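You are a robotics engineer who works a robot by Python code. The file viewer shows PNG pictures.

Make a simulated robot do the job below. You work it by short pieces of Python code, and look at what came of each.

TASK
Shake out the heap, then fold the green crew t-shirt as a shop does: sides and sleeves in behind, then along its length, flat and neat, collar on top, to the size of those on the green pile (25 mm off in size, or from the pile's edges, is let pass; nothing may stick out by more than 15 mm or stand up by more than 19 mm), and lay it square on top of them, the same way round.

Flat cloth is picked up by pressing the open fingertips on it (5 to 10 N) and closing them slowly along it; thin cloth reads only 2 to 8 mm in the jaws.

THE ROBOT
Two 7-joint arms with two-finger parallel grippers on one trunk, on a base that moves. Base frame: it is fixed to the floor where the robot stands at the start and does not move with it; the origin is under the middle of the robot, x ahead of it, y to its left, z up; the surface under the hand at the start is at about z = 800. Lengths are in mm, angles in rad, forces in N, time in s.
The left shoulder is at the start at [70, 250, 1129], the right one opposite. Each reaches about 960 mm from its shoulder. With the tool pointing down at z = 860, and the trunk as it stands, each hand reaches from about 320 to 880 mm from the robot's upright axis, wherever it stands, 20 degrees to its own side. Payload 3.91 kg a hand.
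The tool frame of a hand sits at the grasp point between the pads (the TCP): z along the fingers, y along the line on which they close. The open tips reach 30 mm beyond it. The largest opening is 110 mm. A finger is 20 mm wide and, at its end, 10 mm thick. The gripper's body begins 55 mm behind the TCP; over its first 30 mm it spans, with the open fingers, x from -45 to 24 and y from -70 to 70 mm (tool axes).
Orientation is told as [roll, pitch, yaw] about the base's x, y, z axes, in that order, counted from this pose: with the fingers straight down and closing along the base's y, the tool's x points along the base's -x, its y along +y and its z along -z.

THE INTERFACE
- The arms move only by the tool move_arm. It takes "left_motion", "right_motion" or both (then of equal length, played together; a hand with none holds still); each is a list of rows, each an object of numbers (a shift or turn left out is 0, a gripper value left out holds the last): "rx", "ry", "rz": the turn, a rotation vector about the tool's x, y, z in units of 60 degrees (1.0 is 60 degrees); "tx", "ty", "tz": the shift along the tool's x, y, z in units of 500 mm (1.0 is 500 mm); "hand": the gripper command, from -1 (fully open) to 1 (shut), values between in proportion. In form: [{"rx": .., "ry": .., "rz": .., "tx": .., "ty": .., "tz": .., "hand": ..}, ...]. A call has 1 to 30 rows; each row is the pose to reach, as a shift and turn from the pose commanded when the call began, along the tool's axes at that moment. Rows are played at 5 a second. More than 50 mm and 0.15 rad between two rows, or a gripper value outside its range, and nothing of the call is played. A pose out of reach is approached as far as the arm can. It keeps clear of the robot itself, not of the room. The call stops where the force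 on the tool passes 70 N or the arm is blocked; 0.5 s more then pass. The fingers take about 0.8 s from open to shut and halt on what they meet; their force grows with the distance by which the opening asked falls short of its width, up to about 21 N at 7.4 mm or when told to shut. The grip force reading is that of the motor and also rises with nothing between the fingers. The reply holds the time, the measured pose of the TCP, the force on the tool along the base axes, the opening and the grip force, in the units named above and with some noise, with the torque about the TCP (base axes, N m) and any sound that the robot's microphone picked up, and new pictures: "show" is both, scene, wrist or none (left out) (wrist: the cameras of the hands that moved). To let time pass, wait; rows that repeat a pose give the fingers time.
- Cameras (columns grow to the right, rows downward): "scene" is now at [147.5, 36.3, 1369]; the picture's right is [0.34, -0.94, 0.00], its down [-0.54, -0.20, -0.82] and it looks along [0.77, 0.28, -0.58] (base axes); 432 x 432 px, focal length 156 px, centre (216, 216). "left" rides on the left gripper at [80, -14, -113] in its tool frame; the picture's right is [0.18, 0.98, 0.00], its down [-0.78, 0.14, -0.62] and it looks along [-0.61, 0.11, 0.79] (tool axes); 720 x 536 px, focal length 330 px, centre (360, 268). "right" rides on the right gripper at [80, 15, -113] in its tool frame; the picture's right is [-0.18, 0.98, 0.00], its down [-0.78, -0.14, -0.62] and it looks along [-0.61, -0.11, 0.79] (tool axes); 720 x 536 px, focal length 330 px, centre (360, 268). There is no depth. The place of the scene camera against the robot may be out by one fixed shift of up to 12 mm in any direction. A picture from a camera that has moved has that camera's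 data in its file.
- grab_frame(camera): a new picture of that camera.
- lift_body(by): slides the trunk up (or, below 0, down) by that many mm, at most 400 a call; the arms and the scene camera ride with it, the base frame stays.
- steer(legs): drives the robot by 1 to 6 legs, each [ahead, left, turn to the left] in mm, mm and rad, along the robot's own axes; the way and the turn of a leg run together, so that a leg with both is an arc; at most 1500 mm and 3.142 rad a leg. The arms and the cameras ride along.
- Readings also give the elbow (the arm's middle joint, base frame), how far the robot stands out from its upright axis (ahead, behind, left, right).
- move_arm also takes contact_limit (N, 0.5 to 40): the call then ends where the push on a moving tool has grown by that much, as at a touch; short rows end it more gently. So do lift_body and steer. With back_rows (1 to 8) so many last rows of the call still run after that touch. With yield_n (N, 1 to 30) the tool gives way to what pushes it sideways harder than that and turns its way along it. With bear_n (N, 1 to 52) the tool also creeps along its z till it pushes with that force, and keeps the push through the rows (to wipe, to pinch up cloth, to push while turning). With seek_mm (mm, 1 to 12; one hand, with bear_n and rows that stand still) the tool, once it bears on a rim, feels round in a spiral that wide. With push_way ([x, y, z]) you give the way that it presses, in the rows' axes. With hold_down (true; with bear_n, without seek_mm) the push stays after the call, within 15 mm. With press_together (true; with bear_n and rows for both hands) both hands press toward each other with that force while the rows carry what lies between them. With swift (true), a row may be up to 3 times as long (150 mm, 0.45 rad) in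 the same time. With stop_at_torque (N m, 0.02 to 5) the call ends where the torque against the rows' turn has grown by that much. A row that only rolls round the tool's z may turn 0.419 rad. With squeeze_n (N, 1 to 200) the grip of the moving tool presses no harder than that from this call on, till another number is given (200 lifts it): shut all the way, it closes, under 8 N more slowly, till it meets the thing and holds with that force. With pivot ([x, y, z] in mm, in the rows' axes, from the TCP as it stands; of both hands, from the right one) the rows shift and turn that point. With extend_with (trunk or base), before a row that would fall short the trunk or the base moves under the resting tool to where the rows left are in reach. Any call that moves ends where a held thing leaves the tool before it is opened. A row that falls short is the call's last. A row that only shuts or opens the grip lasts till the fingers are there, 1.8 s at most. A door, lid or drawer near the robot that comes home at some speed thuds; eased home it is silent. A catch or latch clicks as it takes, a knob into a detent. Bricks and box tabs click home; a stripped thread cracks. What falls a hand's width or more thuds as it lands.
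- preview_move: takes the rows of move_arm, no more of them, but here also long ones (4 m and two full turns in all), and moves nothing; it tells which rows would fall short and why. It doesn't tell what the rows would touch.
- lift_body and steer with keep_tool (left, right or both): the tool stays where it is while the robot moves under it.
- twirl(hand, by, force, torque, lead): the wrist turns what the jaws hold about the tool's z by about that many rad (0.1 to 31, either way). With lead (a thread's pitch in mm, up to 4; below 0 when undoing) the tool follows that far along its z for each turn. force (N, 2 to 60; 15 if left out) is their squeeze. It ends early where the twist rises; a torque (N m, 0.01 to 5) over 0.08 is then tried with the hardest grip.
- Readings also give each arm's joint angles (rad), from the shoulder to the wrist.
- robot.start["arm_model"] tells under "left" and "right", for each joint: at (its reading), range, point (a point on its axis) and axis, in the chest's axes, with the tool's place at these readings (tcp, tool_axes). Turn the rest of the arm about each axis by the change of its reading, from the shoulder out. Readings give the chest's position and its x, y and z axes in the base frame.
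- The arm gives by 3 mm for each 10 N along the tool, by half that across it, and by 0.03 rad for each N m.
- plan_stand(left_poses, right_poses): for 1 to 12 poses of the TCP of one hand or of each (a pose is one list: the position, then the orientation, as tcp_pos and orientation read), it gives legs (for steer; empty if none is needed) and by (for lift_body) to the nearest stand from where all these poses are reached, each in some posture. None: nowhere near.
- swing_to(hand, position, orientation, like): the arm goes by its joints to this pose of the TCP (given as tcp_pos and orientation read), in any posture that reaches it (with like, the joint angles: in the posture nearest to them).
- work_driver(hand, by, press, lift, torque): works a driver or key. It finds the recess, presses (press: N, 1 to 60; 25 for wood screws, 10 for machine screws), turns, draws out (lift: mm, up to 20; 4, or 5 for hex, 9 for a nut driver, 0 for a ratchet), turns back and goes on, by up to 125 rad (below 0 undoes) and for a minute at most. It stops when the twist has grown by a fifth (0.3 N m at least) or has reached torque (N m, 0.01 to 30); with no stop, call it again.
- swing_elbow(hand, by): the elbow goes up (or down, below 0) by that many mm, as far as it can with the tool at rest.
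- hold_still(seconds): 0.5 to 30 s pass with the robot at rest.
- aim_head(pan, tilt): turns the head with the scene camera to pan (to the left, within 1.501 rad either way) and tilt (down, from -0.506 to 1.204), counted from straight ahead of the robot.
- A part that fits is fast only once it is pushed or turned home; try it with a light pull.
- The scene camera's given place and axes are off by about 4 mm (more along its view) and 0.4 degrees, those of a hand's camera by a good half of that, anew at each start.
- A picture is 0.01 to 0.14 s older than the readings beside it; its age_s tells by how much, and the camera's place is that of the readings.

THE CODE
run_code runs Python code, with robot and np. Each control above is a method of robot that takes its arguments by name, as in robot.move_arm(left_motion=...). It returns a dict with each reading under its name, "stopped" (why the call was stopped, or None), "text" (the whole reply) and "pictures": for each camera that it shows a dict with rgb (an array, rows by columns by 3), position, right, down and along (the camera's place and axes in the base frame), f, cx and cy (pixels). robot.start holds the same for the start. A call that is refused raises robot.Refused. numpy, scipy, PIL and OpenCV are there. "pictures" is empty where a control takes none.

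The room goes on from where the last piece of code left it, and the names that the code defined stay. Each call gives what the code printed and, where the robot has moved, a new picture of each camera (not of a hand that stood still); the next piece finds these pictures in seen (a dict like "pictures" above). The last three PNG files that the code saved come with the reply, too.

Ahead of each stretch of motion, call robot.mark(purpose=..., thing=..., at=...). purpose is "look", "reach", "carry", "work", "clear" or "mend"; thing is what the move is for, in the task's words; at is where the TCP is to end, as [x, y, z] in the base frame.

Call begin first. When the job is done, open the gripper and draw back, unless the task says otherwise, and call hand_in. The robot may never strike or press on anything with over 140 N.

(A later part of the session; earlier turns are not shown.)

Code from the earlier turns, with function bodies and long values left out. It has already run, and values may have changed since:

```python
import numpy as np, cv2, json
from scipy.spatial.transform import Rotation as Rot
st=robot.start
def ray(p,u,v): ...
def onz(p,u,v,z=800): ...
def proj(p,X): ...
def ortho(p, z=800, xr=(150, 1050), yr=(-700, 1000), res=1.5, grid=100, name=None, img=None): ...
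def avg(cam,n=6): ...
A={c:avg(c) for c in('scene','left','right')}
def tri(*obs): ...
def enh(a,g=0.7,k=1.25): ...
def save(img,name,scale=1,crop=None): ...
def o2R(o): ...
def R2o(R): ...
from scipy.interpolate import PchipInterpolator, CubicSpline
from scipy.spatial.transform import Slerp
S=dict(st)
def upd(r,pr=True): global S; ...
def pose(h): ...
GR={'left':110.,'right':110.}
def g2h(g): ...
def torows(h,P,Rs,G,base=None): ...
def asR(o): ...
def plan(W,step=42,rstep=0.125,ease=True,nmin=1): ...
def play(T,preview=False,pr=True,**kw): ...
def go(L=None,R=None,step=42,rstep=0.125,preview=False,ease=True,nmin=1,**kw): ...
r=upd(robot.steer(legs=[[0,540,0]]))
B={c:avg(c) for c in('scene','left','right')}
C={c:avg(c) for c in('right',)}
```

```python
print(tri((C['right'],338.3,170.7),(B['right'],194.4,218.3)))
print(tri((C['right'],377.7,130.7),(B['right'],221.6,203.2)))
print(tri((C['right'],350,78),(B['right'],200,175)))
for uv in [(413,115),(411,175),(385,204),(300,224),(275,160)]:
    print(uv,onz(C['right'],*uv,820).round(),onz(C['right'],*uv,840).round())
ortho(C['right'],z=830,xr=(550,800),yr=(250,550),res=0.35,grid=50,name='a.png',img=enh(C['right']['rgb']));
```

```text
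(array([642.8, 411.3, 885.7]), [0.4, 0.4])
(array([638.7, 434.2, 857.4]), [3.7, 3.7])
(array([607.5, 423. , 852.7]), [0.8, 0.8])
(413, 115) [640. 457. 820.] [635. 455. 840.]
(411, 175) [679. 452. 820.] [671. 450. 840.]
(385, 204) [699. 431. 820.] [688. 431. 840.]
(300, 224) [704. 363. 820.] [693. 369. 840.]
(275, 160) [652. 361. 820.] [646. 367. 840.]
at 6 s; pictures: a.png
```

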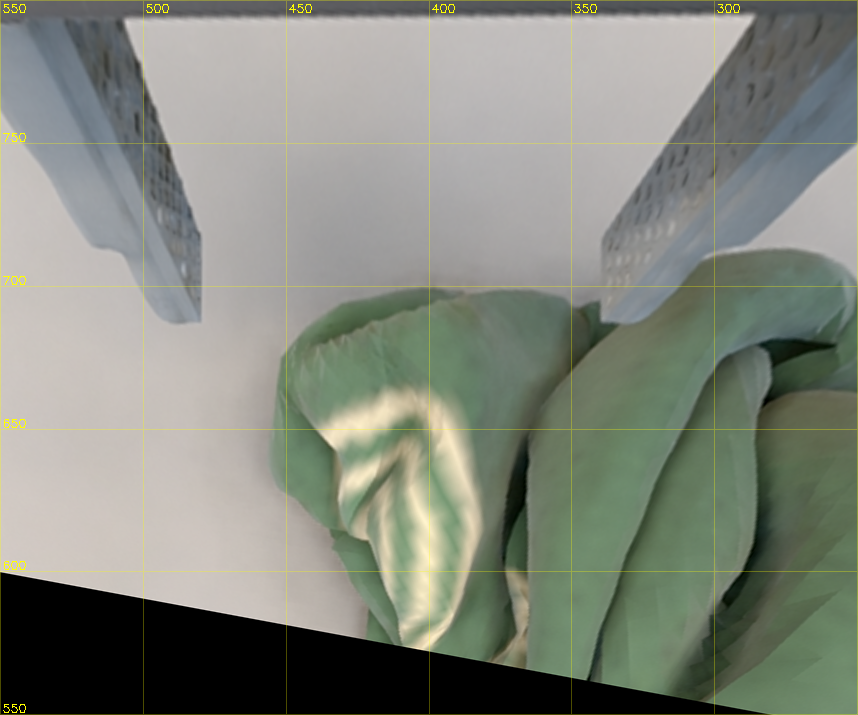

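```python
robot.mark(purpose='reach',thing='collar end of the green crew t-shirt',at=[670,424,856])
go(R=[([670,424,856],[0,0,0],85)],step=25)
def grip(hands,g=0,n=4,**kw):
    m={}
    for h in hands:
        m[h+'_motion']=[dict(hand=g2h(GR[h]+(g-GR[h])*(i+1)/n)) for i in range(n)]; GR[h]=g
    return upd(robot.move_arm(**m,**kw))
grip(['right'],0,1)
```

```text
t 8.0 stopped: None
  left [426.9, 1093.7, 1037.5] [0.0, -0.007, 0.001] F [0.2, 0.0, 0.6] gap 110.0 gf 0.0 q [0.0, 1.489, 0.34, 1.929, 1.609, -1.909, 0.351] elb [88.1, 1193.2, 1103.0]
  right [670.5, 424.2, 855.6] [0.004, -0.003, -0.003] F [-0.3, -0.3, 1.5] gap 85.0 gf 0.3 q [1.524, 0.454, -1.709, 1.4, -1.59, 1.398, -2.187] elb [438.0, 135.8, 1109.1]
  base [-2.8, 545.0, 0.002] chest [4.0, 545.3, 1128.7] []
t 9.9 stopped: None
  left [427.1, 1093.9, 1037.4] [0.0, -0.007, 0.001] F [0.2, 0.1, 0.5] gap 110.0 gf 0.1 q [0.0, 1.491, 0.34, 1.929, 1.609, -1.909, 0.351] elb [88.1, 1193.2, 1103.0]
  right [670.6, 424.1, 855.3] [0.004, -0.002, -0.003] F [-0.6, -0.2, 1.3] gap 9.9 gf 21.1 q [1.522, 0.454, -1.709, 1.398, -1.588, 1.401, -2.189] elb [438.0, 136.9, 1108.0]
  base [-2.8, 545.0, 0.002] chest [4.1, 545.4, 1128.7] []
at 10 s; pictures: scene, right
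```

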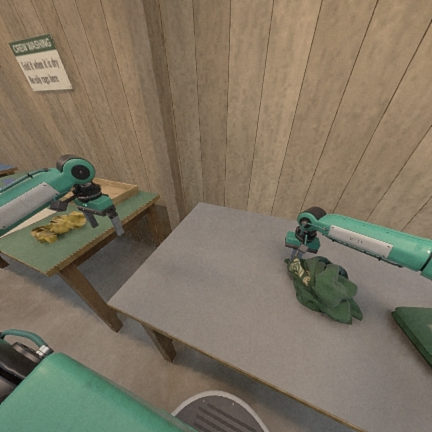

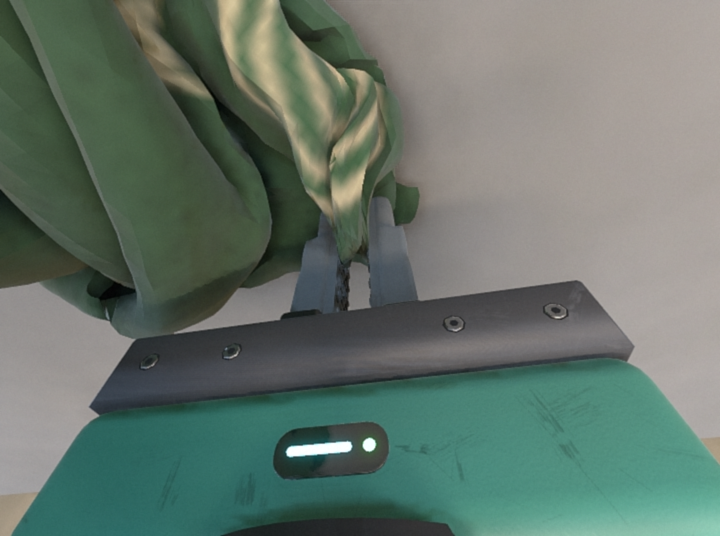

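```python
robot.mark(purpose='work',thing='shake out the green crew t-shirt',at=[600,520,1580])
go(R=[([660,440,1000],None,0),([600,520,1200],[0,-0.3,0.3],0)])
upd(robot.lift_body(by=376))
```

```text
t 12.7 stopped: None
  left [427.3, 1094.0, 1037.3] [0.002, -0.007, 0.001] F [0.3, 0.0, 0.2] gap 110.0 gf 0.1 q [0.0, 1.492, 0.339, 1.929, 1.609, -1.908, 0.351] elb [88.1, 1192.9, 1104.0]
  right [599.9, 519.3, 1200.3] [-0.002, -0.302, 0.303] F [-0.3, -0.4, -0.7] gap 9.6 gf 19.8 q [1.984, 0.375, -1.457, 1.567, -1.426, 1.644, -2.218] elb [417.1, 165.9, 1284.1]
  base [-2.8, 545.0, 0.002] chest [4.1, 545.5, 1128.5] []
t 17.9 stopped: None
  left [428.0, 1094.5, 1413.0] [0.002, -0.007, 0.001] F [0.3, -0.3, 0.5] gap 110.0 gf 0.1 q [0.005, 1.487, 0.337, 1.932, 1.607, -1.913, 0.353] elb [88.1, 1192.9, 1477.9]
  right [600.5, 520.4, 1575.6] [0.0, -0.302, 0.303] F [-0.4, -0.1, -1.0] gap 9.6 gf 19.9 q [1.984, 0.375, -1.456, 1.569, -1.426, 1.644, -2.218] elb [417.0, 166.1, 1659.1]
  base [-2.8, 545.0, 0.002] chest [5.3, 546.2, 1503.9] []
at 18 s; pictures: scene, right, left
```

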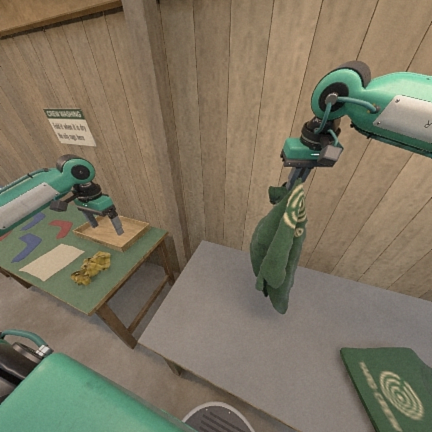

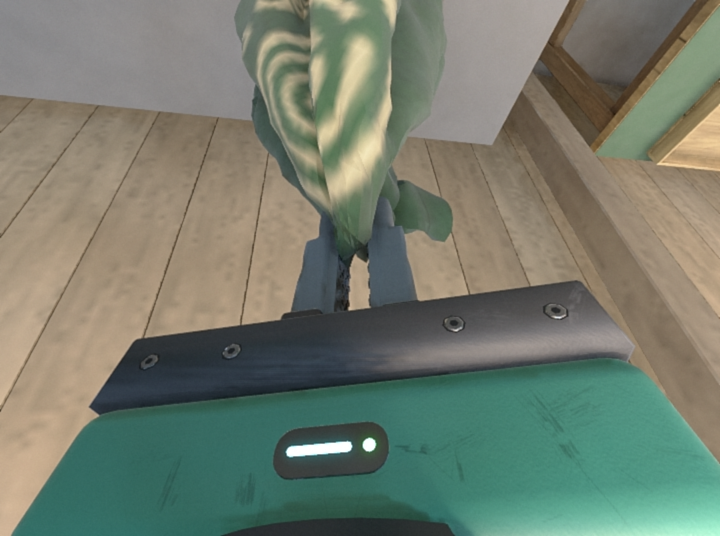

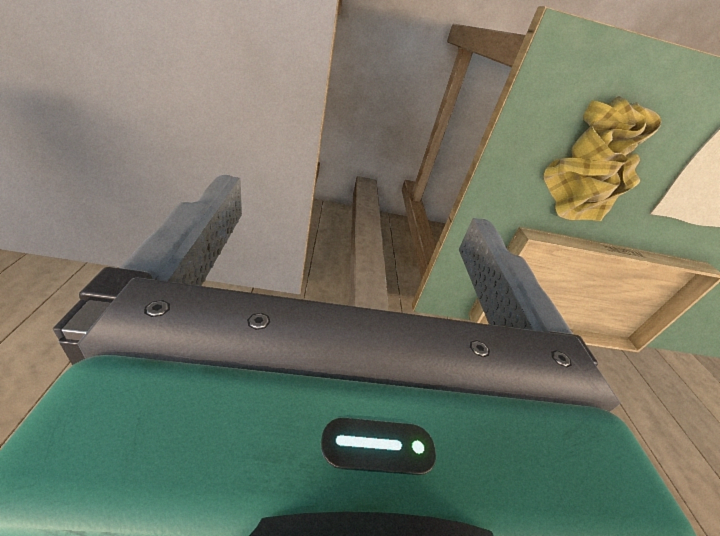

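```python
print({k:S[k] for k in('clock','right_tcp_pos','right_finger_gap','left_tcp_pos')})
D={c:avg(c) for c in('scene','right')}
print(D['scene']['position'],D['right']['position'])
save(enh(D['scene']['rgb']),'a.png',6,(220,140,340,325))
save(enh(D['right']['rgb']),'b.png',3.5,(210,0,490,280))
```

```text
{'clock': 17.9, 'right_tcp_pos': [600.5, 520.4, 1575.6], 'right_finger_gap': 9.6, 'left_tcp_pos': [428.0, 1094.5, 1413.0]}
[ 148.9  580.1 1744.4] [ 490.7  500.9 1660.4]
at 18 s; pictures: a.png, b.png
```

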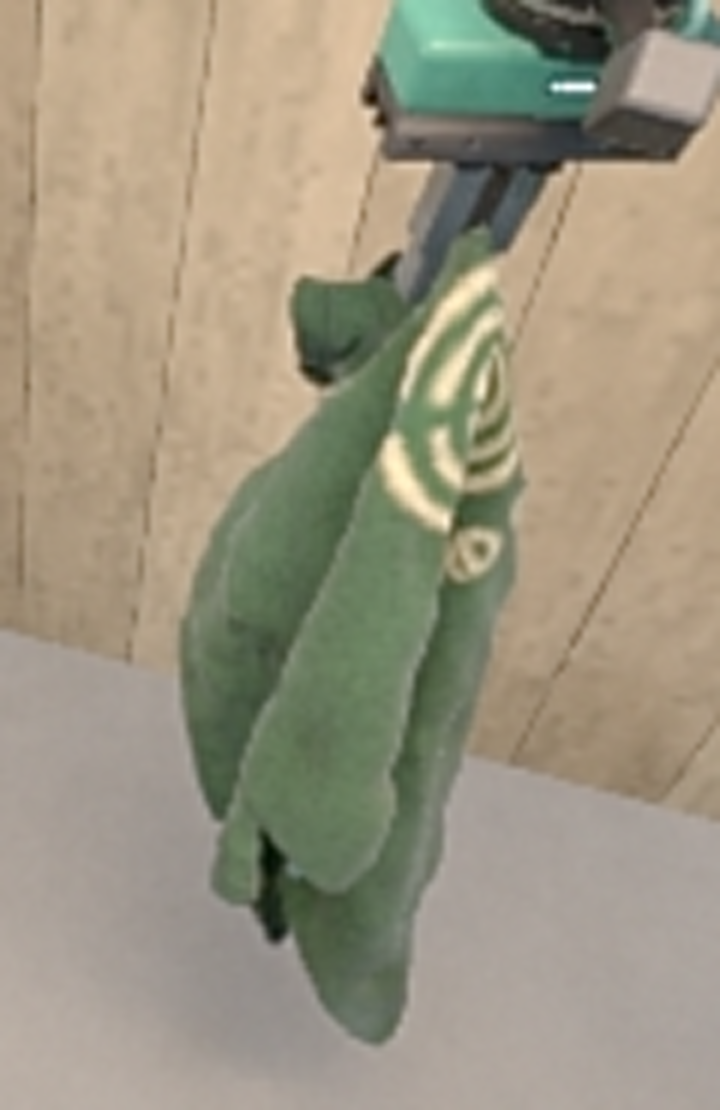

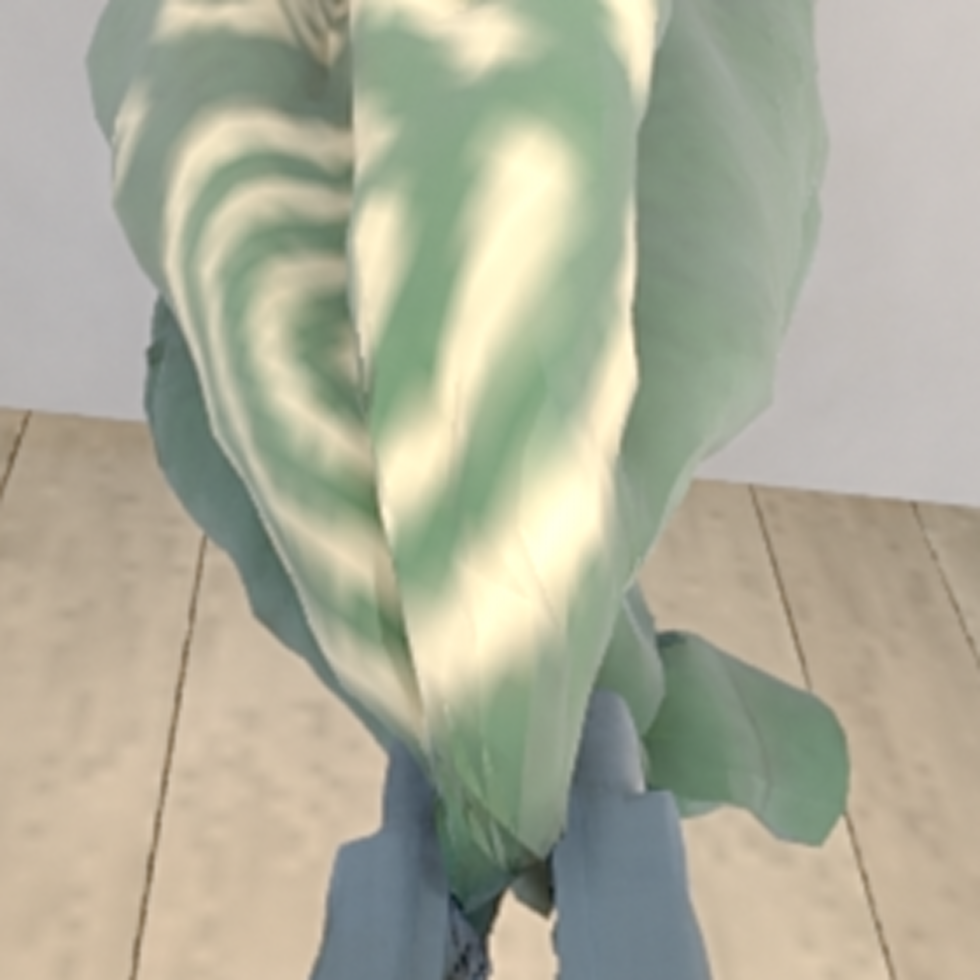

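```python
def shake(hands,offs,**kw):
    T={}
    for h in hands:
        p,R=pose(h); T[h]=(np.array([p+np.array(o) for o in offs]),np.array([R]*len(offs)),np.zeros(len(offs)))
    return play(T,swift=True,**kw)
def frame(zdir,ydir):
    z=np.array(zdir,float); z/=np.linalg.norm(z); y=np.array(ydir,float); y-=z*(y@z); y/=np.linalg.norm(y)
    return np.stack([np.cross(y,z),y,z],1)
robot.mark(purpose='work',thing='shake out the green crew t-shirt',at=[600,520,1575])
u=(0,0,90); d=(20,0,-55)
shake(['right'],[u,u,d,d,u,d,d,u,d,d,(0,0,0),(0,0,0)])
RL=o2R([0,-0.75,-1.25])
print(RL.round(2))
go(L=[([560,900,1400],RL,110)],preview=True)
```

```text
t 22.2 stopped: None
  left [428.3, 1094.5, 1413.5] [0.002, -0.005, 0.002] F [0.3, 0.3, 0.0] gap 110.0 gf 0.2 q [0.007, 1.487, 0.337, 1.93, 1.607, -1.915, 0.351] elb [89.0, 1193.1, 1477.8]
  right [596.8, 520.7, 1576.6] [0.0, -0.302, 0.305] F [-0.8, -0.2, -0.6] gap 9.6 gf 20.2 q [1.984, 0.375, -1.45, 1.58, -1.424, 1.649, -2.208] elb [417.0, 166.1, 1659.1]
  base [-2.8, 545.0, 0.002] chest [5.8, 545.7, 1504.2] []
[[-0.23  0.95  0.21]
 [ 0.69  0.32 -0.65]
 [-0.68  0.   -0.73]]
13 rows; every row is in reach
at 22 s; pictures: scene, right
```

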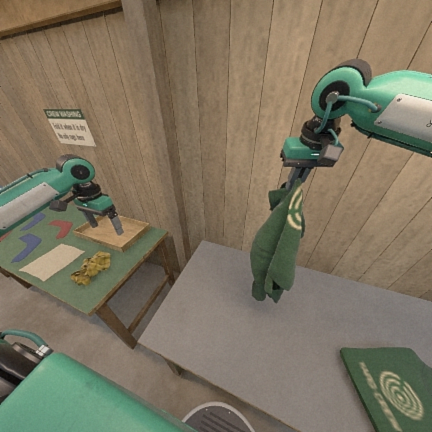

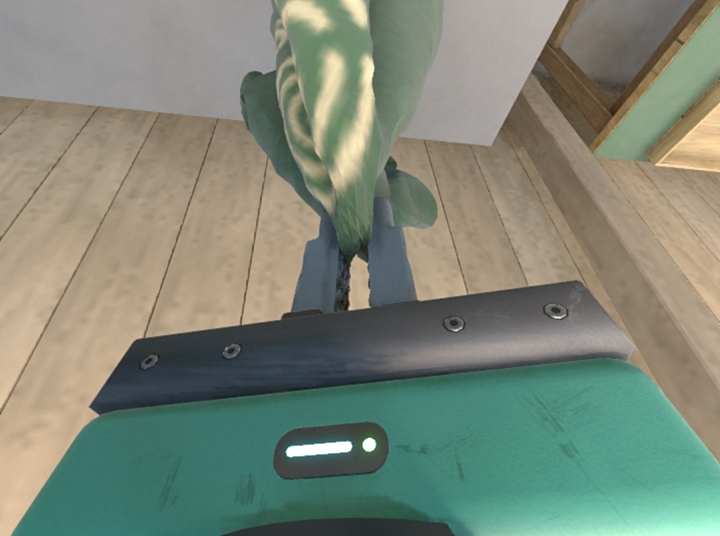

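```python
robot.mark(purpose='reach',thing='shoulder of the green crew t-shirt',at=[610,860,1490])
go(L=[([610,860,1490],[0,-0.9,-1.55],110)])
E={c:avg(c) for c in('scene','left','right')}
save(enh(E['left']['rgb'])[::-1,::-1],'a.png',3,(200,190,520,536))
save(enh(E['scene']['rgb']),'b.png',6,(220,140,340,325))
```

```text
t 26.1 stopped: None
  left [608.5, 860.3, 1490.7] [0.005, -0.9, -1.554] F [0.7, 0.0, 0.5] gap 110.0 gf 0.1 q [-0.892, 2.114, 0.88, 1.545, 2.782, -1.204, -1.374] elb [248.8, 1127.9, 1632.9]
  right [595.8, 521.4, 1577.5] [0.0, -0.302, 0.305] F [-0.8, 0.0, -0.9] gap 9.6 gf 19.9 q [1.986, 0.375, -1.449, 1.583, -1.422, 1.651, -2.203] elb [417.0, 165.9, 1660.1]
  base [-2.8, 545.0, 0.002] chest [6.4, 545.6, 1504.2] []
at 27 s; pictures: scene, left, a.png, b.png
```

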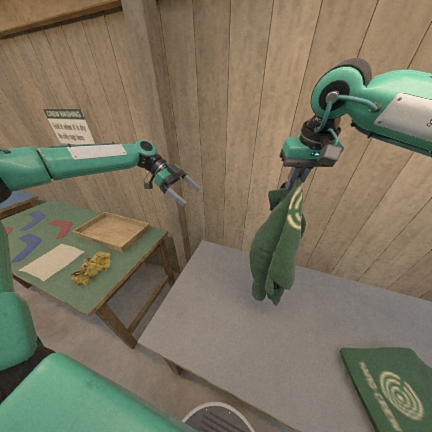

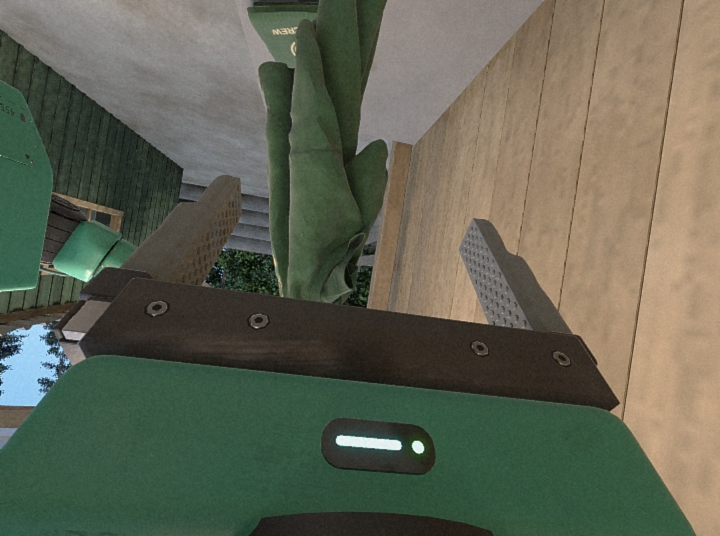

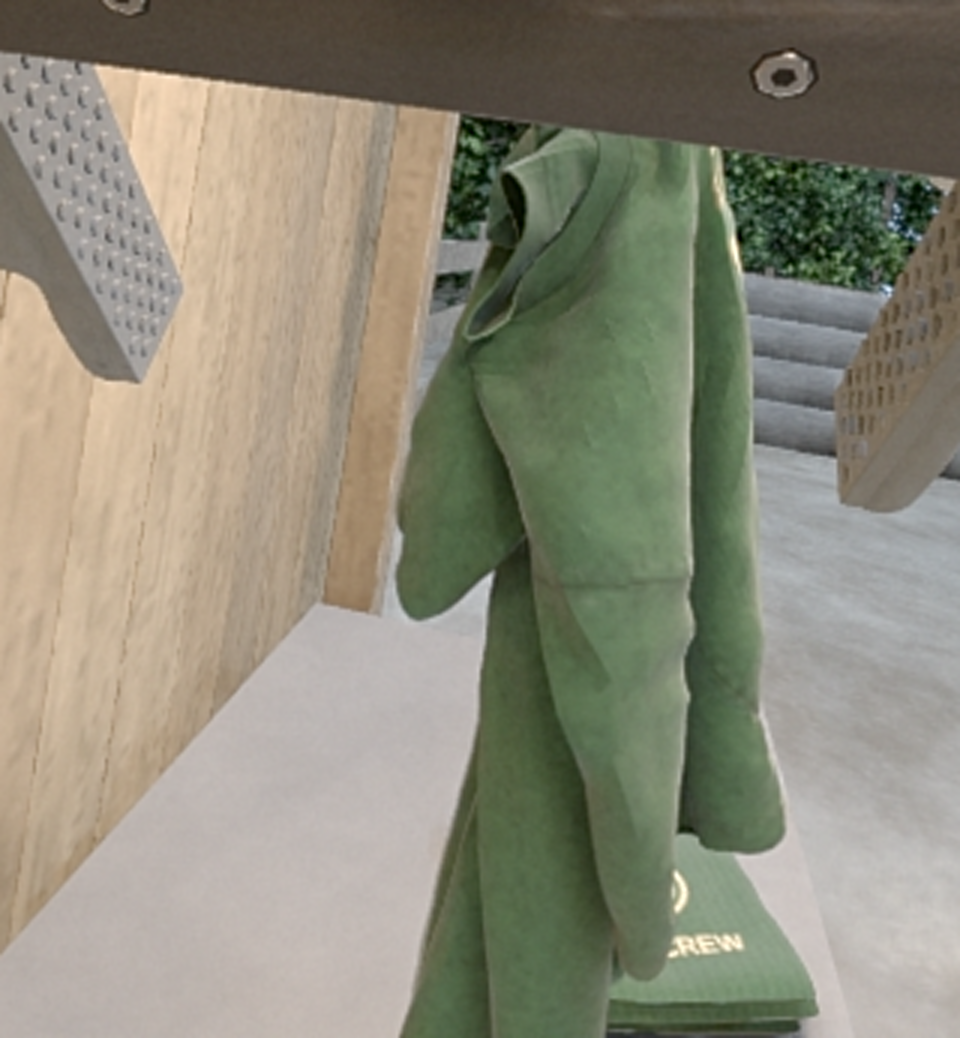

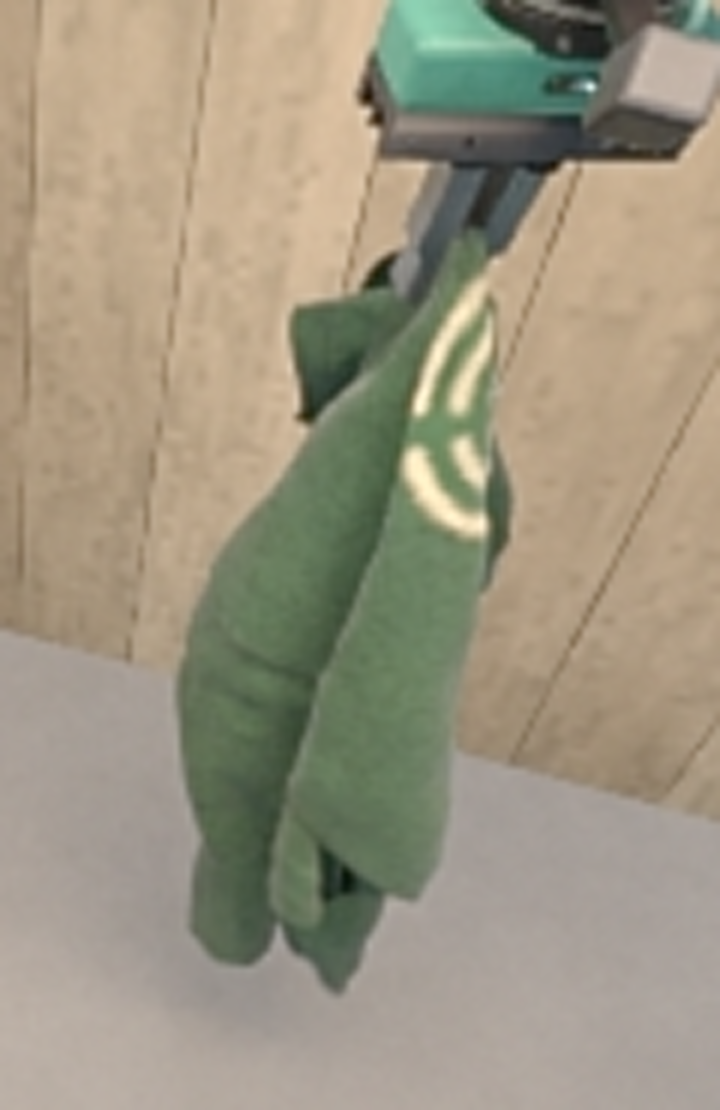

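```python
E['left']=avg('left',16)
im=enh(E['left']['rgb'],0.6,1.35)[::-1,::-1]
save(im,'a.png',6,(320,225,470,420))
def fl(u,v): return 720-u,536-v
# collar low end, sleeve seam ends
print('collar',tri((E['left'],*fl(200+472/3,190+338/3)),(E['scene'],220+303/6,140+417/6)))
print('collar top',tri((E['left'],*fl(200+503/3,190+170/3)),(E['scene'],220+294/6,140+308/6)))
print('seam L',tri((E['left'],*fl(200+535/3,190+585/3)),(E['scene'],220+200/6,140+605/6)))
print('seam R',tri((E['left'],*fl(200+690/3,190+580/3)),(E['scene'],220+310/6,140+675/6)))
print('sleeve tip',tri((E['left'],*fl(200+645/3,190+978/3)),(E['scene'],220+300/6,140+928/6)))
print('sleeve tip2',tri((E['left'],*fl(200+760/3,190+850/3)),(E['scene'],220+415/6,140+898/6)))
```

```text
collar (array([ 646.4,  555.3, 1445.2]), [1.0, 1.0])
collar top (array([ 639.6,  573.4, 1518.8]), [1.8, 1.8])
seam L (array([ 595. ,  588.6, 1343.2]), [9.9, 9.9])
seam R (array([ 535.2,  527.1, 1348.3]), [4.6, 4.6])
sleeve tip (array([ 524. ,  489.4, 1131.6]), [3.2, 3.2])
sleeve tip2 (array([ 489.4,  455.4, 1210.8]), [29.1, 29.1])
at 27 s; pictures: a.png
```

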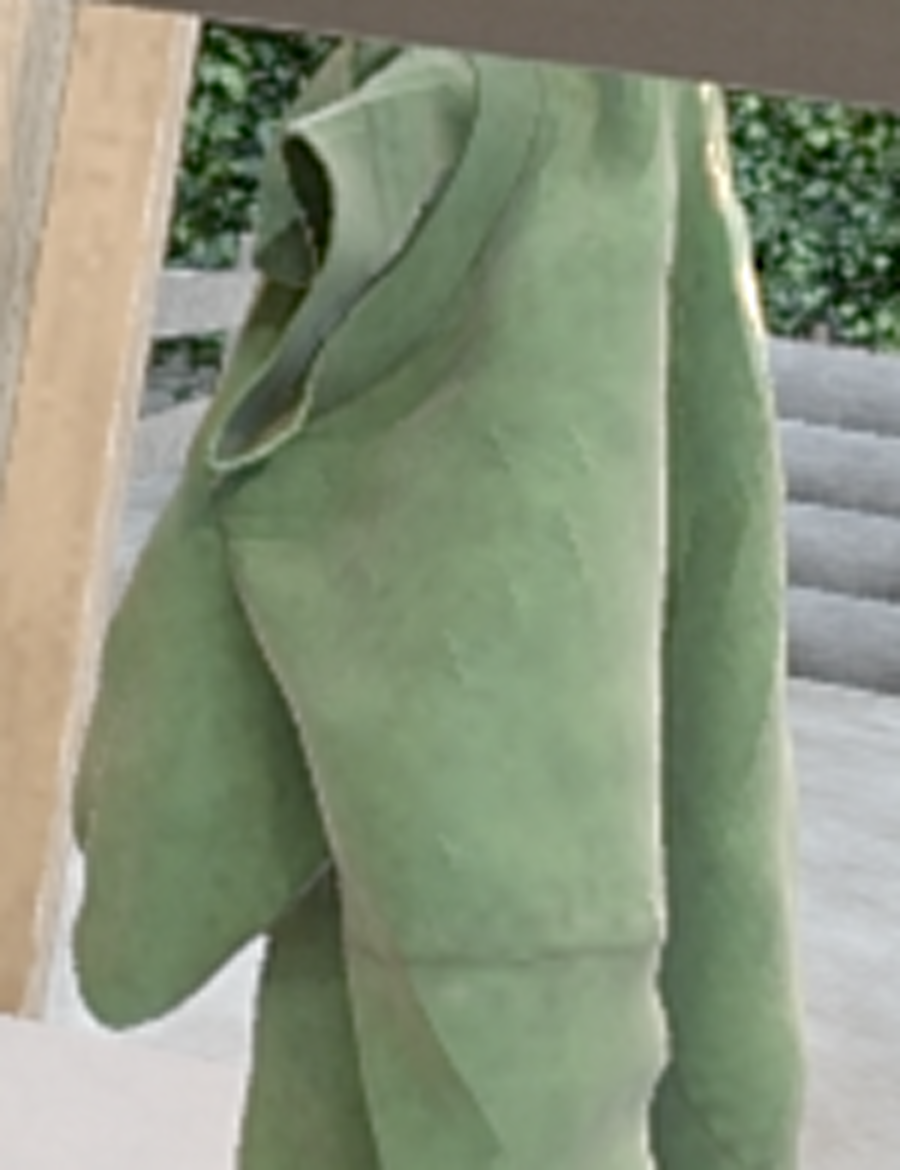

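```python
Lw=[([520,700,1385],[0,-1.15,-1.35],80)]
Rw=[([604,515,1577],[0,-0.25,1.35],0)]
r=go(L=Lw,R=Rw,preview=True)
if 'every row' in r['text']:
    robot.mark(purpose='reach',thing='shoulder of the green crew t-shirt',at=Lw[0][0])
    go(L=Lw,R=Rw,rstep=0.09)
    F={c:avg(c) for c in('scene','left')}
    save(enh(F['left']['rgb'],0.6,1.35)[::-1,::-1],'a.png',3,(200,190,520,536))
    save(enh(F['scene']['rgb']),'b.png',6,(200,140,340,325))
```

```text
10 rows; right hand would fall short: row 8, 9, 10 (row 8: joint 7 at its end (1 is at the shoulder); short by 1.0 mm and 0.122 rad; another posture of the arm reaches the last pose; with extend_with the robot looks for a place from which the rows are in reach)
at 27 s; pictures: scene
```

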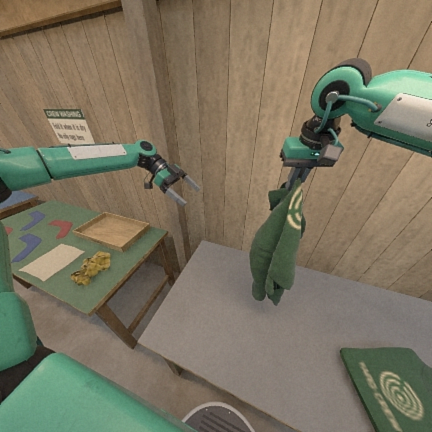

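```python
AM=st['arm_model']
def fk(h,q,chest=None):
    m=AM[h]; R=np.eye(3); t=np.zeros(3); pts=[]; axs=[]
    for i in range(7):
        a=R@np.array(m['axis'][i]); a/=np.linalg.norm(a); p=R@np.array(m['point'][i])+t
        pts.append(p); axs.append(a)
        Ri=Rot.from_rotvec(a*(q[i]-m['at'][i])).as_matrix()
        R=Ri@R; t=Ri@(t-p)+p
    P=R@np.array(m['tcp'])+t; RT=R@np.array(m['tool_axes']).T
    c,Rc=(np.array(S['chest position']),np.array(S['chest axes']).T) if chest is None else chest
    return Rc@P+c,Rc@RT,[Rc@p+c for p in pts],[Rc@a for a in axs]
for h in('left','right'):
    p,R,pts,ax=fk(h,S[h+'_joint angles']); print(h,p.round(1),R2o(R).round(3),S[h+'_tcp_pos'],S[h+'_orientation'],pts[3].round())
def chest(x=0,y=545,z=1129,yaw=0): return np.array([x+4,y,z],float),Rot.from_euler('z',yaw).as_matrix()
def ik(h,P,R,q0,ch=None,it=60):
    q=np.array(q0,float); rg=np.array(AM[h]['range']); R=asR(R)
    for k in range(it):
        p,Rt,pts,ax=fk(h,q,ch)
        e=np.r_[(np.array(P)-p)/300,Rot.from_matrix(R@Rt.T).as_rotvec()]
        if np.linalg.norm(e)<1e-3: break
        J=np.array([np.r_[np.cross(a,p-c)/300,a] for a,c in zip(ax,pts)]).T
        mid=rg.mean(1); half=(rg[:,1]-rg[:,0])/2; u=(q-mid)/half
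        Wt=np.diag(np.clip(1-u**6,0.01,1))
        dq=Wt@J.T@np.linalg.solve(J@Wt@J.T+1e-3*np.eye(6),e)
        dq*=min(1,0.3/max(abs(dq).max(),1e-9)); q=np.clip(q+dq,rg[:,0]+0.02,rg[:,1]-0.02)
    return q,np.linalg.norm(e[:3])*300,np.linalg.norm(e[3:]),pts[3]
def ikpath(h,ws,q0=None,ch=None,pr=True):
    q=np.array(S[h+'_joint angles'] if q0 is None else q0)
    for P,R in ws:
        p0,Ra,_,_=fk(h,q,ch); R=asR(R); sl=Slerp([0,1],Rot.from_matrix([Ra,R]))
        for s in np.linspace(0,1,9)[1:]: q,ep,er,el=ik(h,p0+(np.array(P)-p0)*s,sl(s).as_matrix(),q,ch)
        if pr: print(h,np.round(P),R2o(R).round(2),'q',q.round(2),'err',round(ep,1),round(er,3),'elb',el.round())
    return q
np.set_printoptions(suppress=True,linewidth=200)
ql=ikpath('left',[([520,700,1385],[0,-1.15,-1.35]),([560,560,1360],[0,-1.2,-1.35]),([600,700,1550],[0,-0.8,-1.5]),([600,740,1550],[0,-0.3,-1.57]),([600,740,1550],[0,0,-1.57])])
qr=ikpath('right',[([600,350,1550],[0,0,0]),([600,350,1550],[0,0,-1.57]),([600,350,1550],[0,0,-3.1]),([600,350,1550],[0,0,1.57])])
```

```text
left [ 604.6  857.7 1493.7] [ 0.01  -0.9   -1.557] [608.5, 860.3, 1490.7] [0.005, -0.9, -1.554] [ 251. 1128. 1633.]
right [ 591.7  519.1 1579.4] [ 0.001 -0.304  0.304] [595.8, 521.4, 1577.5] [0.0, -0.302, 0.305] [ 419.  165. 1659.]
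left [ 520  700 1385] [ 0.   -1.15 -1.35] q [-1.13  2.05  0.93  2.1   2.84 -0.4  -1.38] err 3.7 0.011 elb [ 257. 1141. 1578.]
left [ 560  560 1360] [ 0.   -1.2  -1.35] q [-1.13  2.39  1.11  2.02  2.84 -0.11 -1.33] err 114.3 0.248 elb [ 352. 1053. 1626.]
left [ 600  700 1550] [ 0.  -0.8 -1.5] q [-0.76  2.4   0.86  1.66  2.83 -0.97 -1.09] err 0.0 0.0 elb [ 291. 1052. 1718.]
left [ 600  740 1550] [ 0.   -0.3  -1.57] q [-0.68  2.55  0.81  1.57  2.53 -1.28 -0.98] err 0.2 0.001 elb [ 296. 1006. 1760.]
left [ 600  740 1550] [ 0.    0.   -1.57] q [-0.88  2.55  1.16  1.54  2.13 -1.6  -0.73] err 0.2 0.001 elb [ 340. 1003. 1717.]
right [ 600  350 1550] [0. 0. 0.] q [ 1.98  0.64 -1.55  1.54 -1.25  1.84 -2.19] err 0.0 0.0 elb [ 379.   71. 1636.]
right [ 600  350 1550] [ 0.    0.   -1.57] q [ 2.07  0.63 -1.68  1.54 -1.17  1.76 -0.65] err 0.1 0.0 elb [ 368.   72. 1661.]
right [ 600  350 1550] [ 0.   0.  -3.1] q [ 2.17  0.62 -1.84  1.54 -1.09  1.68  0.84] err 0.1 0.0 elb [ 354.   77. 1691.]
right [ 600  350 1550] [0.   0.   1.57] q [ 2.31  0.57 -2.05  1.54 -0.97  1.57  2.39] err 0.2 0.0 elb [ 335.   91. 1729.]
at 27 s; pictures: none, as the robot has not moved
```

```python
rng=np.random.default_rng(0)
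def sols(h,P,R,ch=None,n=60):
    rg=np.array(AM[h]['range']); out=[]
    for i in range(n):
        q,ep,er,el=ik(h,P,R,rg[:,0]+(rg[:,1]-rg[:,0])*rng.random(7),ch,it=80)
        if ep<1 and er<0.01 and all(np.abs(q-o[0]).max()>0.6 for o in out): out.append((q,el))
    return out
def margin(h,q):
    rg=np.array(AM[h]['range']); return np.minimum(q-rg[:,0],rg[:,1]-q).min()
Rdown=o2R([0,-1.2,-1.5]); Rup=Rdown@Rot.from_euler('z',np.pi).as_matrix()
for nm,R in(('camera below',Rdown),('camera above',Rup)):
    print(nm)
    for q,el in sols('left',[560,690,1390],R): print('  ',q.round(2),el.round(),round(margin('left',q),2))
```

```text
camera below
   [-1.13  2.2   0.87  1.89  0.06  0.62  1.4 ] [ 303. 1107. 1599.] 0.02
   [ 2.14  0.86 -2.46  1.89 -2.84 -0.64 -1.94] [ 309. 1088. 1637.] 0.02
   [-0.82  2.55  0.31  1.89 -2.32 -0.81 -2.35] [ 329. 1013. 1720.] 0.02
   [ 0.96  0.95 -0.89  1.89  2.14 -0.93 -0.9 ] [ 281. 1109. 1373.] 0.62
   [ 0.58  0.41 -0.13  1.89  1.63 -1.56 -0.69] [ 289.  949. 1206.] 0.44
   [ 2.01  0.94 -2.27  1.89  0.05  0.62  1.41] [ 302. 1108. 1598.] 0.3
   [ 0.59  0.01  0.18  1.89 -1.8   1.98  2.41] [ 310.  803. 1182.] 0.02
   [ 1.42  1.05 -1.51  1.89 -0.62  0.72  1.96] [ 287. 1130. 1474.] 0.62
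   [ 1.76  1.02 -1.93  1.89  2.84 -0.64 -1.44] [ 294. 1125. 1539.] 0.02
   [-0.82  2.55  0.31  1.89  0.82  0.81  0.79] [ 329. 1013. 1720.] 0.02
   [ 0.82  0.86 -0.69  1.89 -1.12  1.05  2.31] [ 280. 1089. 1332.] 0.62
camera above
   [ 0.56  0.24  0.    1.89 -1.63  1.74 -0.69] [ 297.  888. 1187.] 0.26
   [-0.86  2.46  0.42  1.89  0.68  0.74 -2.24] [ 322. 1040. 1696.] 0.11
   [ 0.58  0.03  0.17  1.89  1.35 -1.97  2.41] [ 309.  808. 1182.] 0.04
   [-1.01  2.28  0.68  1.89 -2.84 -0.64  1.2 ] [ 309. 1088. 1637.] 0.02
   [ 2.19  0.81 -2.55  1.89 -2.72 -0.66  1.1 ] [ 313. 1076. 1655.] 0.02
   [ 0.91  0.92 -0.82  1.89 -1.04  0.97 -0.88] [ 280. 1103. 1360.] 0.62
   [ 1.75  1.02 -1.93  1.89  2.84 -0.64  1.7 ] [ 294. 1125. 1539.] 0.02
   [ 2.01  0.94 -2.26  1.89  0.05  0.62 -1.73] [ 302. 1108. 1598.] 0.3
   [-1.13  2.2   0.87  1.89  0.06  0.62 -1.74] [ 303. 1107. 1599.] 0.02
   [ 0.82  0.86 -0.69  1.89  2.02 -1.04  2.31] [ 280. 1089. 1332.] 0.62
at 27 s; pictures: none, as the robot has not moved
```

```python
Rz180=Rot.from_euler('z',np.pi).as_matrix()
Rpre=o2R([0,-1.25,-1.65])@Rz180
Ppre=[585,745,1400]
q1,ep,er,el=ik('left',Ppre,Rpre,[0.82,0.86,-0.69,1.89,2.02,-1.04,2.31]); print(q1.round(2),ep,er,el.round())
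q0=np.array(S['left_joint angles'])
for s in np.linspace(0,1,9):
    p,R,pts,_=fk('left',q0+(q1-q0)*s); print(p.round(),pts[3].round())
q=ikpath('left',[([585,570,1360],Rpre),([600,640,1560],[0,0,1.57]),([600,740,1560],[0,0,1.57])],q0=q1)
go(R=[([604,515,1577],[0,-0.25,1.0],0)],preview=True)
go(R=[([590,560,1577],[0,-0.25,1.1],0)],preview=True)
```

```text
[ 0.85  0.84 -0.62  1.68  2.21 -1.3   2.08] 0.0011044500652082389 2.527725239580397e-06 [ 289. 1084. 1334.]
[ 605.  858. 1494.] [ 251. 1128. 1633.]
[ 581.  949. 1501.] [ 185. 1159. 1621.]
[ 552. 1015. 1488.] [ 131. 1181. 1585.]
[ 531. 1049. 1457.] [  98. 1192. 1532.]
[ 524. 1046. 1419.] [  91. 1192. 1469.]
[ 536. 1008. 1386.] [ 111. 1180. 1409.]
[ 557.  940. 1370.] [ 156. 1158. 1361.]
[ 578.  848. 1376.] [ 218. 1125. 1335.]
[ 585.  745. 1400.] [ 289. 1084. 1334.]
left [ 585  570 1360] [0.   1.25 1.49] q [ 0.9   0.57 -0.84  1.71  1.96 -1.05  2.23] err 0.0 0.0 elb [ 351.  998. 1302.]
left [ 600  640 1560] [0.   0.   1.57] q [ 1.85  0.42 -1.33  1.46  1.8  -1.94  2.68] err 0.0 0.0 elb [ 429.  939. 1612.]
left [ 600  740 1560] [0.   0.   1.57] q [ 1.86  0.62 -1.35  1.53  1.81 -1.96  2.55] err 0.2 0.0 elb [ 393. 1011. 1604.]
7 rows; every row is in reach
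8 rows; every row is in reach
at 27 s; pictures: scene
```

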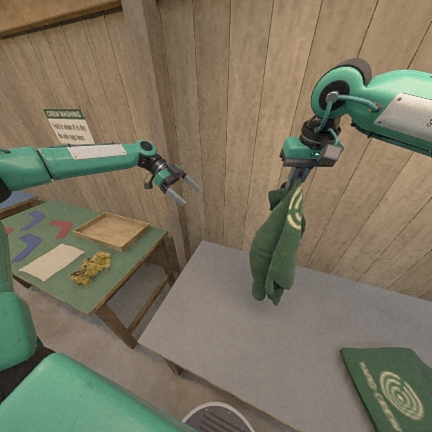

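```python
robot.mark(purpose='work',thing='turn the shoulder of the green crew t-shirt toward the left hand',at=[592,545,1577])
go(R=[([592,545,1577],[0,-0.25,1.08],0)],rstep=0.1)
Ppre=[575,760,1400]; Rpre=o2R([0,-1.25,-1.6])@Rz180
robot.mark(purpose='reach',thing='shoulder of the green crew t-shirt',at=Ppre)
try:
    upd(robot.swing_to(hand='left',position=Ppre,orientation=[float(x) for x in R2o(Rpre)],like=[float(x) for x in q1]))
except robot.Refused as e: print('refused',e)
F={c:avg(c) for c in('scene','left')}
save(enh(F['left']['rgb'],0.6,1.35),'a.png',3,(200,0,520,330))
save(enh(F['scene']['rgb']),'b.png',6,(200,140,340,325))
```

```text
t 30.2 stopped: None
  left [608.9, 860.4, 1490.4] [0.003, -0.9, -1.552] F [0.5, 0.2, -0.1] gap 110.0 gf 0.0 q [-0.894, 2.115, 0.88, 1.543, 2.782, -1.204, -1.375] elb [248.8, 1127.9, 1632.9]
  right [595.8, 543.3, 1576.1] [0.0, -0.251, 1.075] F [-0.4, 0.1, -1.2] gap 9.6 gf 19.7 q [1.897, 0.339, -1.349, 1.484, -1.318, 1.665, -2.995] elb [432.8, 178.9, 1632.0]
  base [-2.8, 545.0, 0.002] chest [6.4, 545.6, 1505.1] []
t 35.8 stopped: None
  left [574.6, 759.3, 1400.5] [-0.007, 1.253, 1.534] F [0.4, 0.3, 0.1] gap 110.0 gf 0.0 q [0.967, 1.011, -0.864, 1.747, 2.384, -1.129, 1.988] elb [263.1, 1125.1, 1386.9]
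  right [595.9, 543.2, 1575.6] [0.0, -0.251, 1.075] F [-0.1, 0.0, -1.1] gap 9.6 gf 19.2 q [1.895, 0.339, -1.346, 1.482, -1.319, 1.667, -2.995] elb [432.9, 180.0, 1631.0]
  base [-2.8, 545.0, 0.002] chest [6.5, 545.5, 1504.3] []
at 36 s; pictures: scene, right, left, a.png, b.png
```

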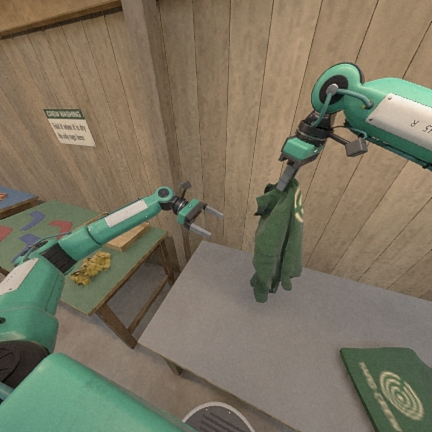

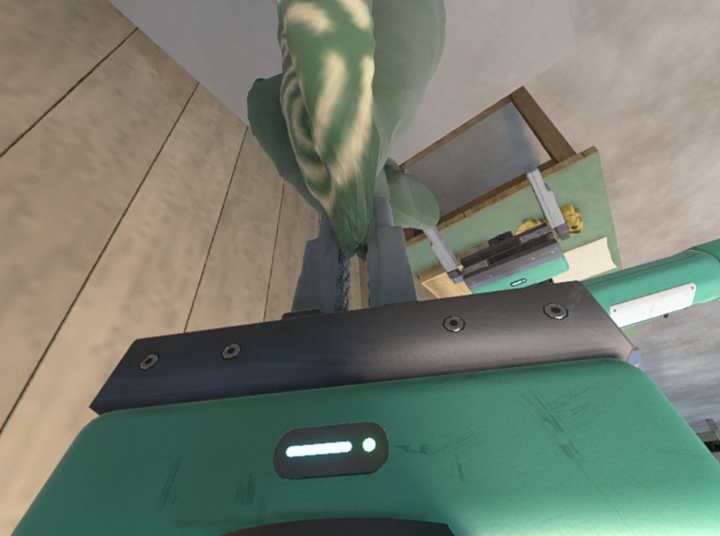

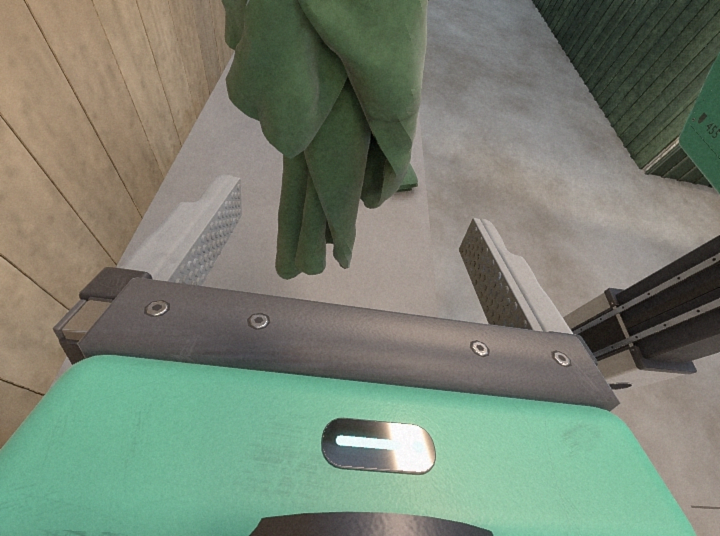

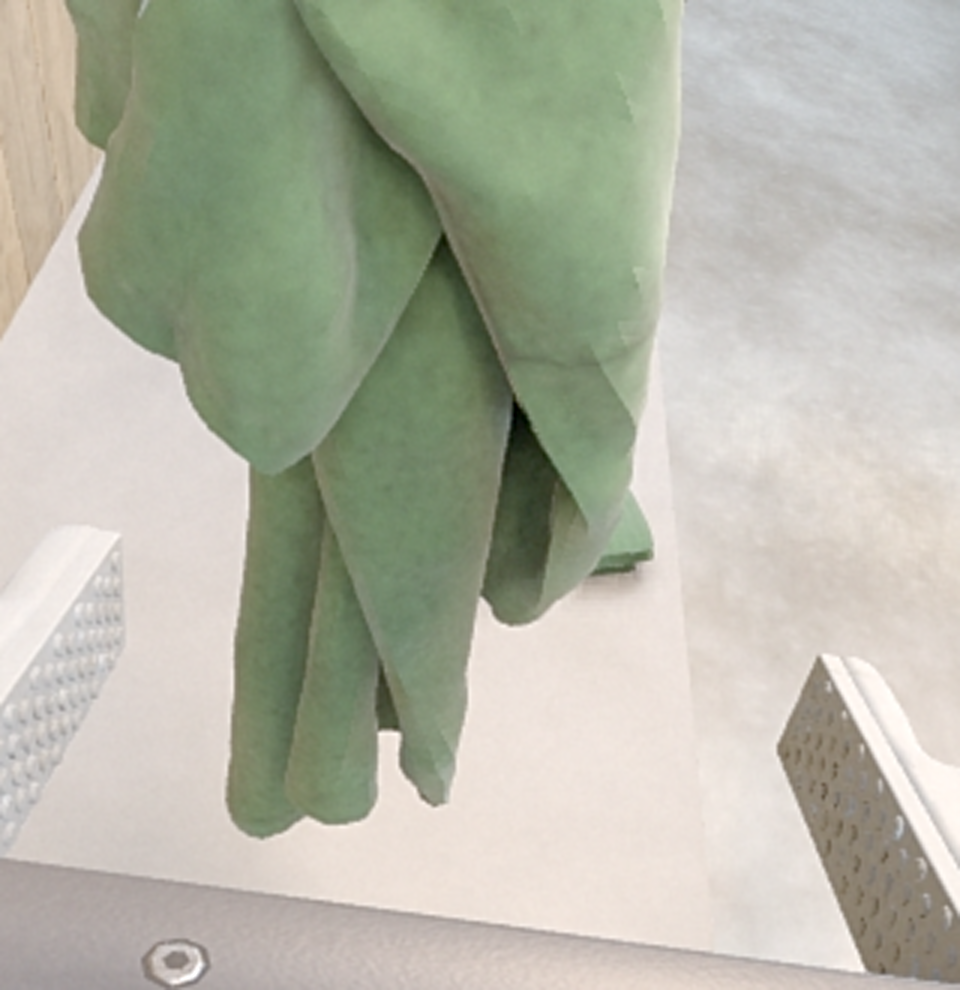

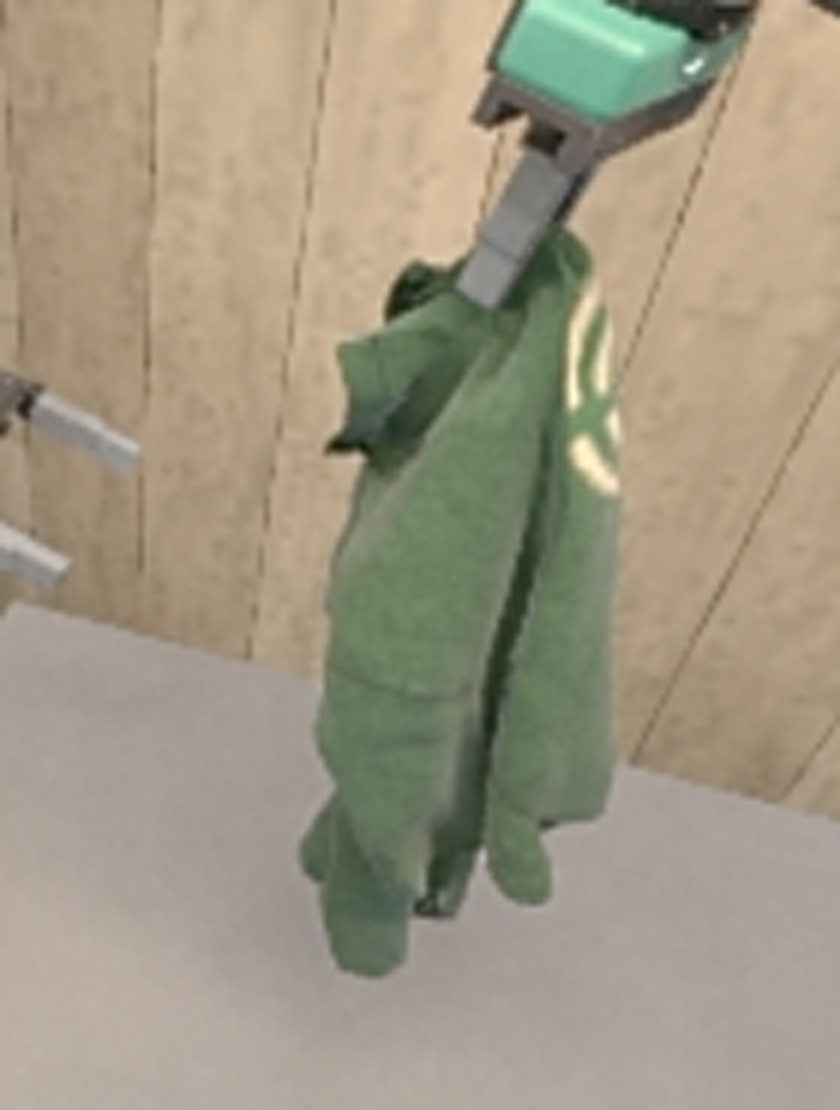

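```python
def epi(p1,uv1,p2,zs):
    return [(z,onz(p1,*uv1,z).round().tolist(),proj(p2,onz(p1,*uv1,z)).round(1).tolist()) for z in zs]
print('seam ridge',tri((F['left'],368.3,120),(F['scene'],255,250.8)))
print('seam far',tri((F['left'],419,114),(F['scene'],200+410/6,140+690/6)))
for uv in[(368.3,120),(341,58),(320,33),(395,121),(419,114),(394,175)]:
    print(uv); 
    for e in epi(F['left'],uv,F['scene'],(1300,1325,1350,1375,1400,1425)): print('    ',e[0],e[1],[round((e[2][0]-200)*6),round((e[2][1]-140)*6)])
```

```text
seam ridge (array([ 555.3,  573. , 1336.2]), [10.9, 10.9])
seam far (array([ 518.1,  539.2, 1347.4]), [8.0, 8.0])
(368.3, 120)
     1300 [555.0, 499.0, 1300.0] [462, 726]
     1325 [559.0, 539.0, 1325.0] [399, 674]
     1350 [564.0, 580.0, 1350.0] [336, 621]
     1375 [568.0, 620.0, 1375.0] [274, 569]
     1400 [572.0, 661.0, 1400.0] [211, 516]
     1425 [576.0, 701.0, 1425.0] [148, 463]
(341, 58)
     1300 [593.0, 369.0, 1300.0] [701, 737]
     1325 [593.0, 425.0, 1325.0] [609, 683]
     1350 [593.0, 480.0, 1350.0] [517, 629]
     1375 [593.0, 536.0, 1375.0] [425, 575]
     1400 [592.0, 592.0, 1400.0] [334, 521]
     1425 [592.0, 648.0, 1425.0] [244, 467]
(320, 33)
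     1300 [627.0, 308.0, 1300.0] [808, 722]
     1325 [623.0, 371.0, 1325.0] [704, 670]
     1350 [618.0, 434.0, 1350.0] [601, 619]
     1375 [614.0, 497.0, 1375.0] [497, 566]
     1400 [610.0, 560.0, 1400.0] [394, 514]
     1425 [606.0, 623.0, 1425.0] [290, 462]
(395, 121)
     1300 [524.0, 492.0, 1300.0] [473, 773]
     1325 [532.0, 533.0, 1325.0] [406, 712]
     1350 [540.0, 574.0, 1350.0] [340, 652]
     1375 [548.0, 616.0, 1375.0] [274, 593]
     1400 [556.0, 657.0, 1400.0] [210, 535]
     1425 [564.0, 698.0, 1425.0] [146, 476]
(419, 114)
     1300 [494.0, 469.0, 1300.0] [517, 832]
     1325 [505.0, 513.0, 1325.0] [441, 760]
     1350 [517.0, 557.0, 1350.0] [367, 691]
     1375 [528.0, 601.0, 1375.0] [295, 623]
     1400 [540.0, 645.0, 1400.0] [224, 557]
     1425 [551.0, 689.0, 1425.0] [155, 493]
(394, 175)
     1300 [528.0, 584.0, 1300.0] [307, 721]
     1325 [536.0, 614.0, 1325.0] [263, 670]
     1350 [543.0, 645.0, 1350.0] [218, 617]
     1375 [551.0, 675.0, 1375.0] [174, 566]
     1400 [558.0, 706.0, 1400.0] [130, 514]
     1425 [565.0, 736.0, 1425.0] [85, 462]
at 36 s; pictures: none, as the robot has not moved
```

```python
Rg=o2R([0,-1.4,-2.15])@Rz180
tgt=np.array([572,572,1362.])
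Lw=[(tgt-Rg[:,2]*105,Rg,60)]
r=go(L=Lw,preview=True)
if 'every row' in r['text']:
    robot.mark(purpose='reach',thing='shoulder of the green crew t-shirt',at=[float(x) for x in Lw[0][0]])
    go(L=Lw,step=30,rstep=0.1)
    G={c:avg(c) for c in('scene','left')}
    save(enh(G['left']['rgb'],0.6,1.35),'a.png',3,(200,0,520,330))
```

```text
6 rows; every row is in reach
t 37.8 stopped: None
  left [628.2, 659.1, 1379.3] [0.03, 1.401, 1.018] F [0.2, 0.3, 0.2] gap 59.5 gf 0.0 q [1.124, 0.513, -0.962, 1.183, 2.477, -1.676, 1.733] elb [396.0, 976.0, 1360.0]
  right [595.4, 543.0, 1575.8] [0.0, -0.251, 1.075] F [-0.9, -0.2, -0.8] gap 9.6 gf 19.5 q [1.897, 0.339, -1.346, 1.484, -1.319, 1.667, -2.993] elb [432.9, 180.0, 1631.0]
  base [-2.8, 545.0, 0.002] chest [6.8, 545.0, 1503.9] []
at 39 s; pictures: scene, left, a.png
```

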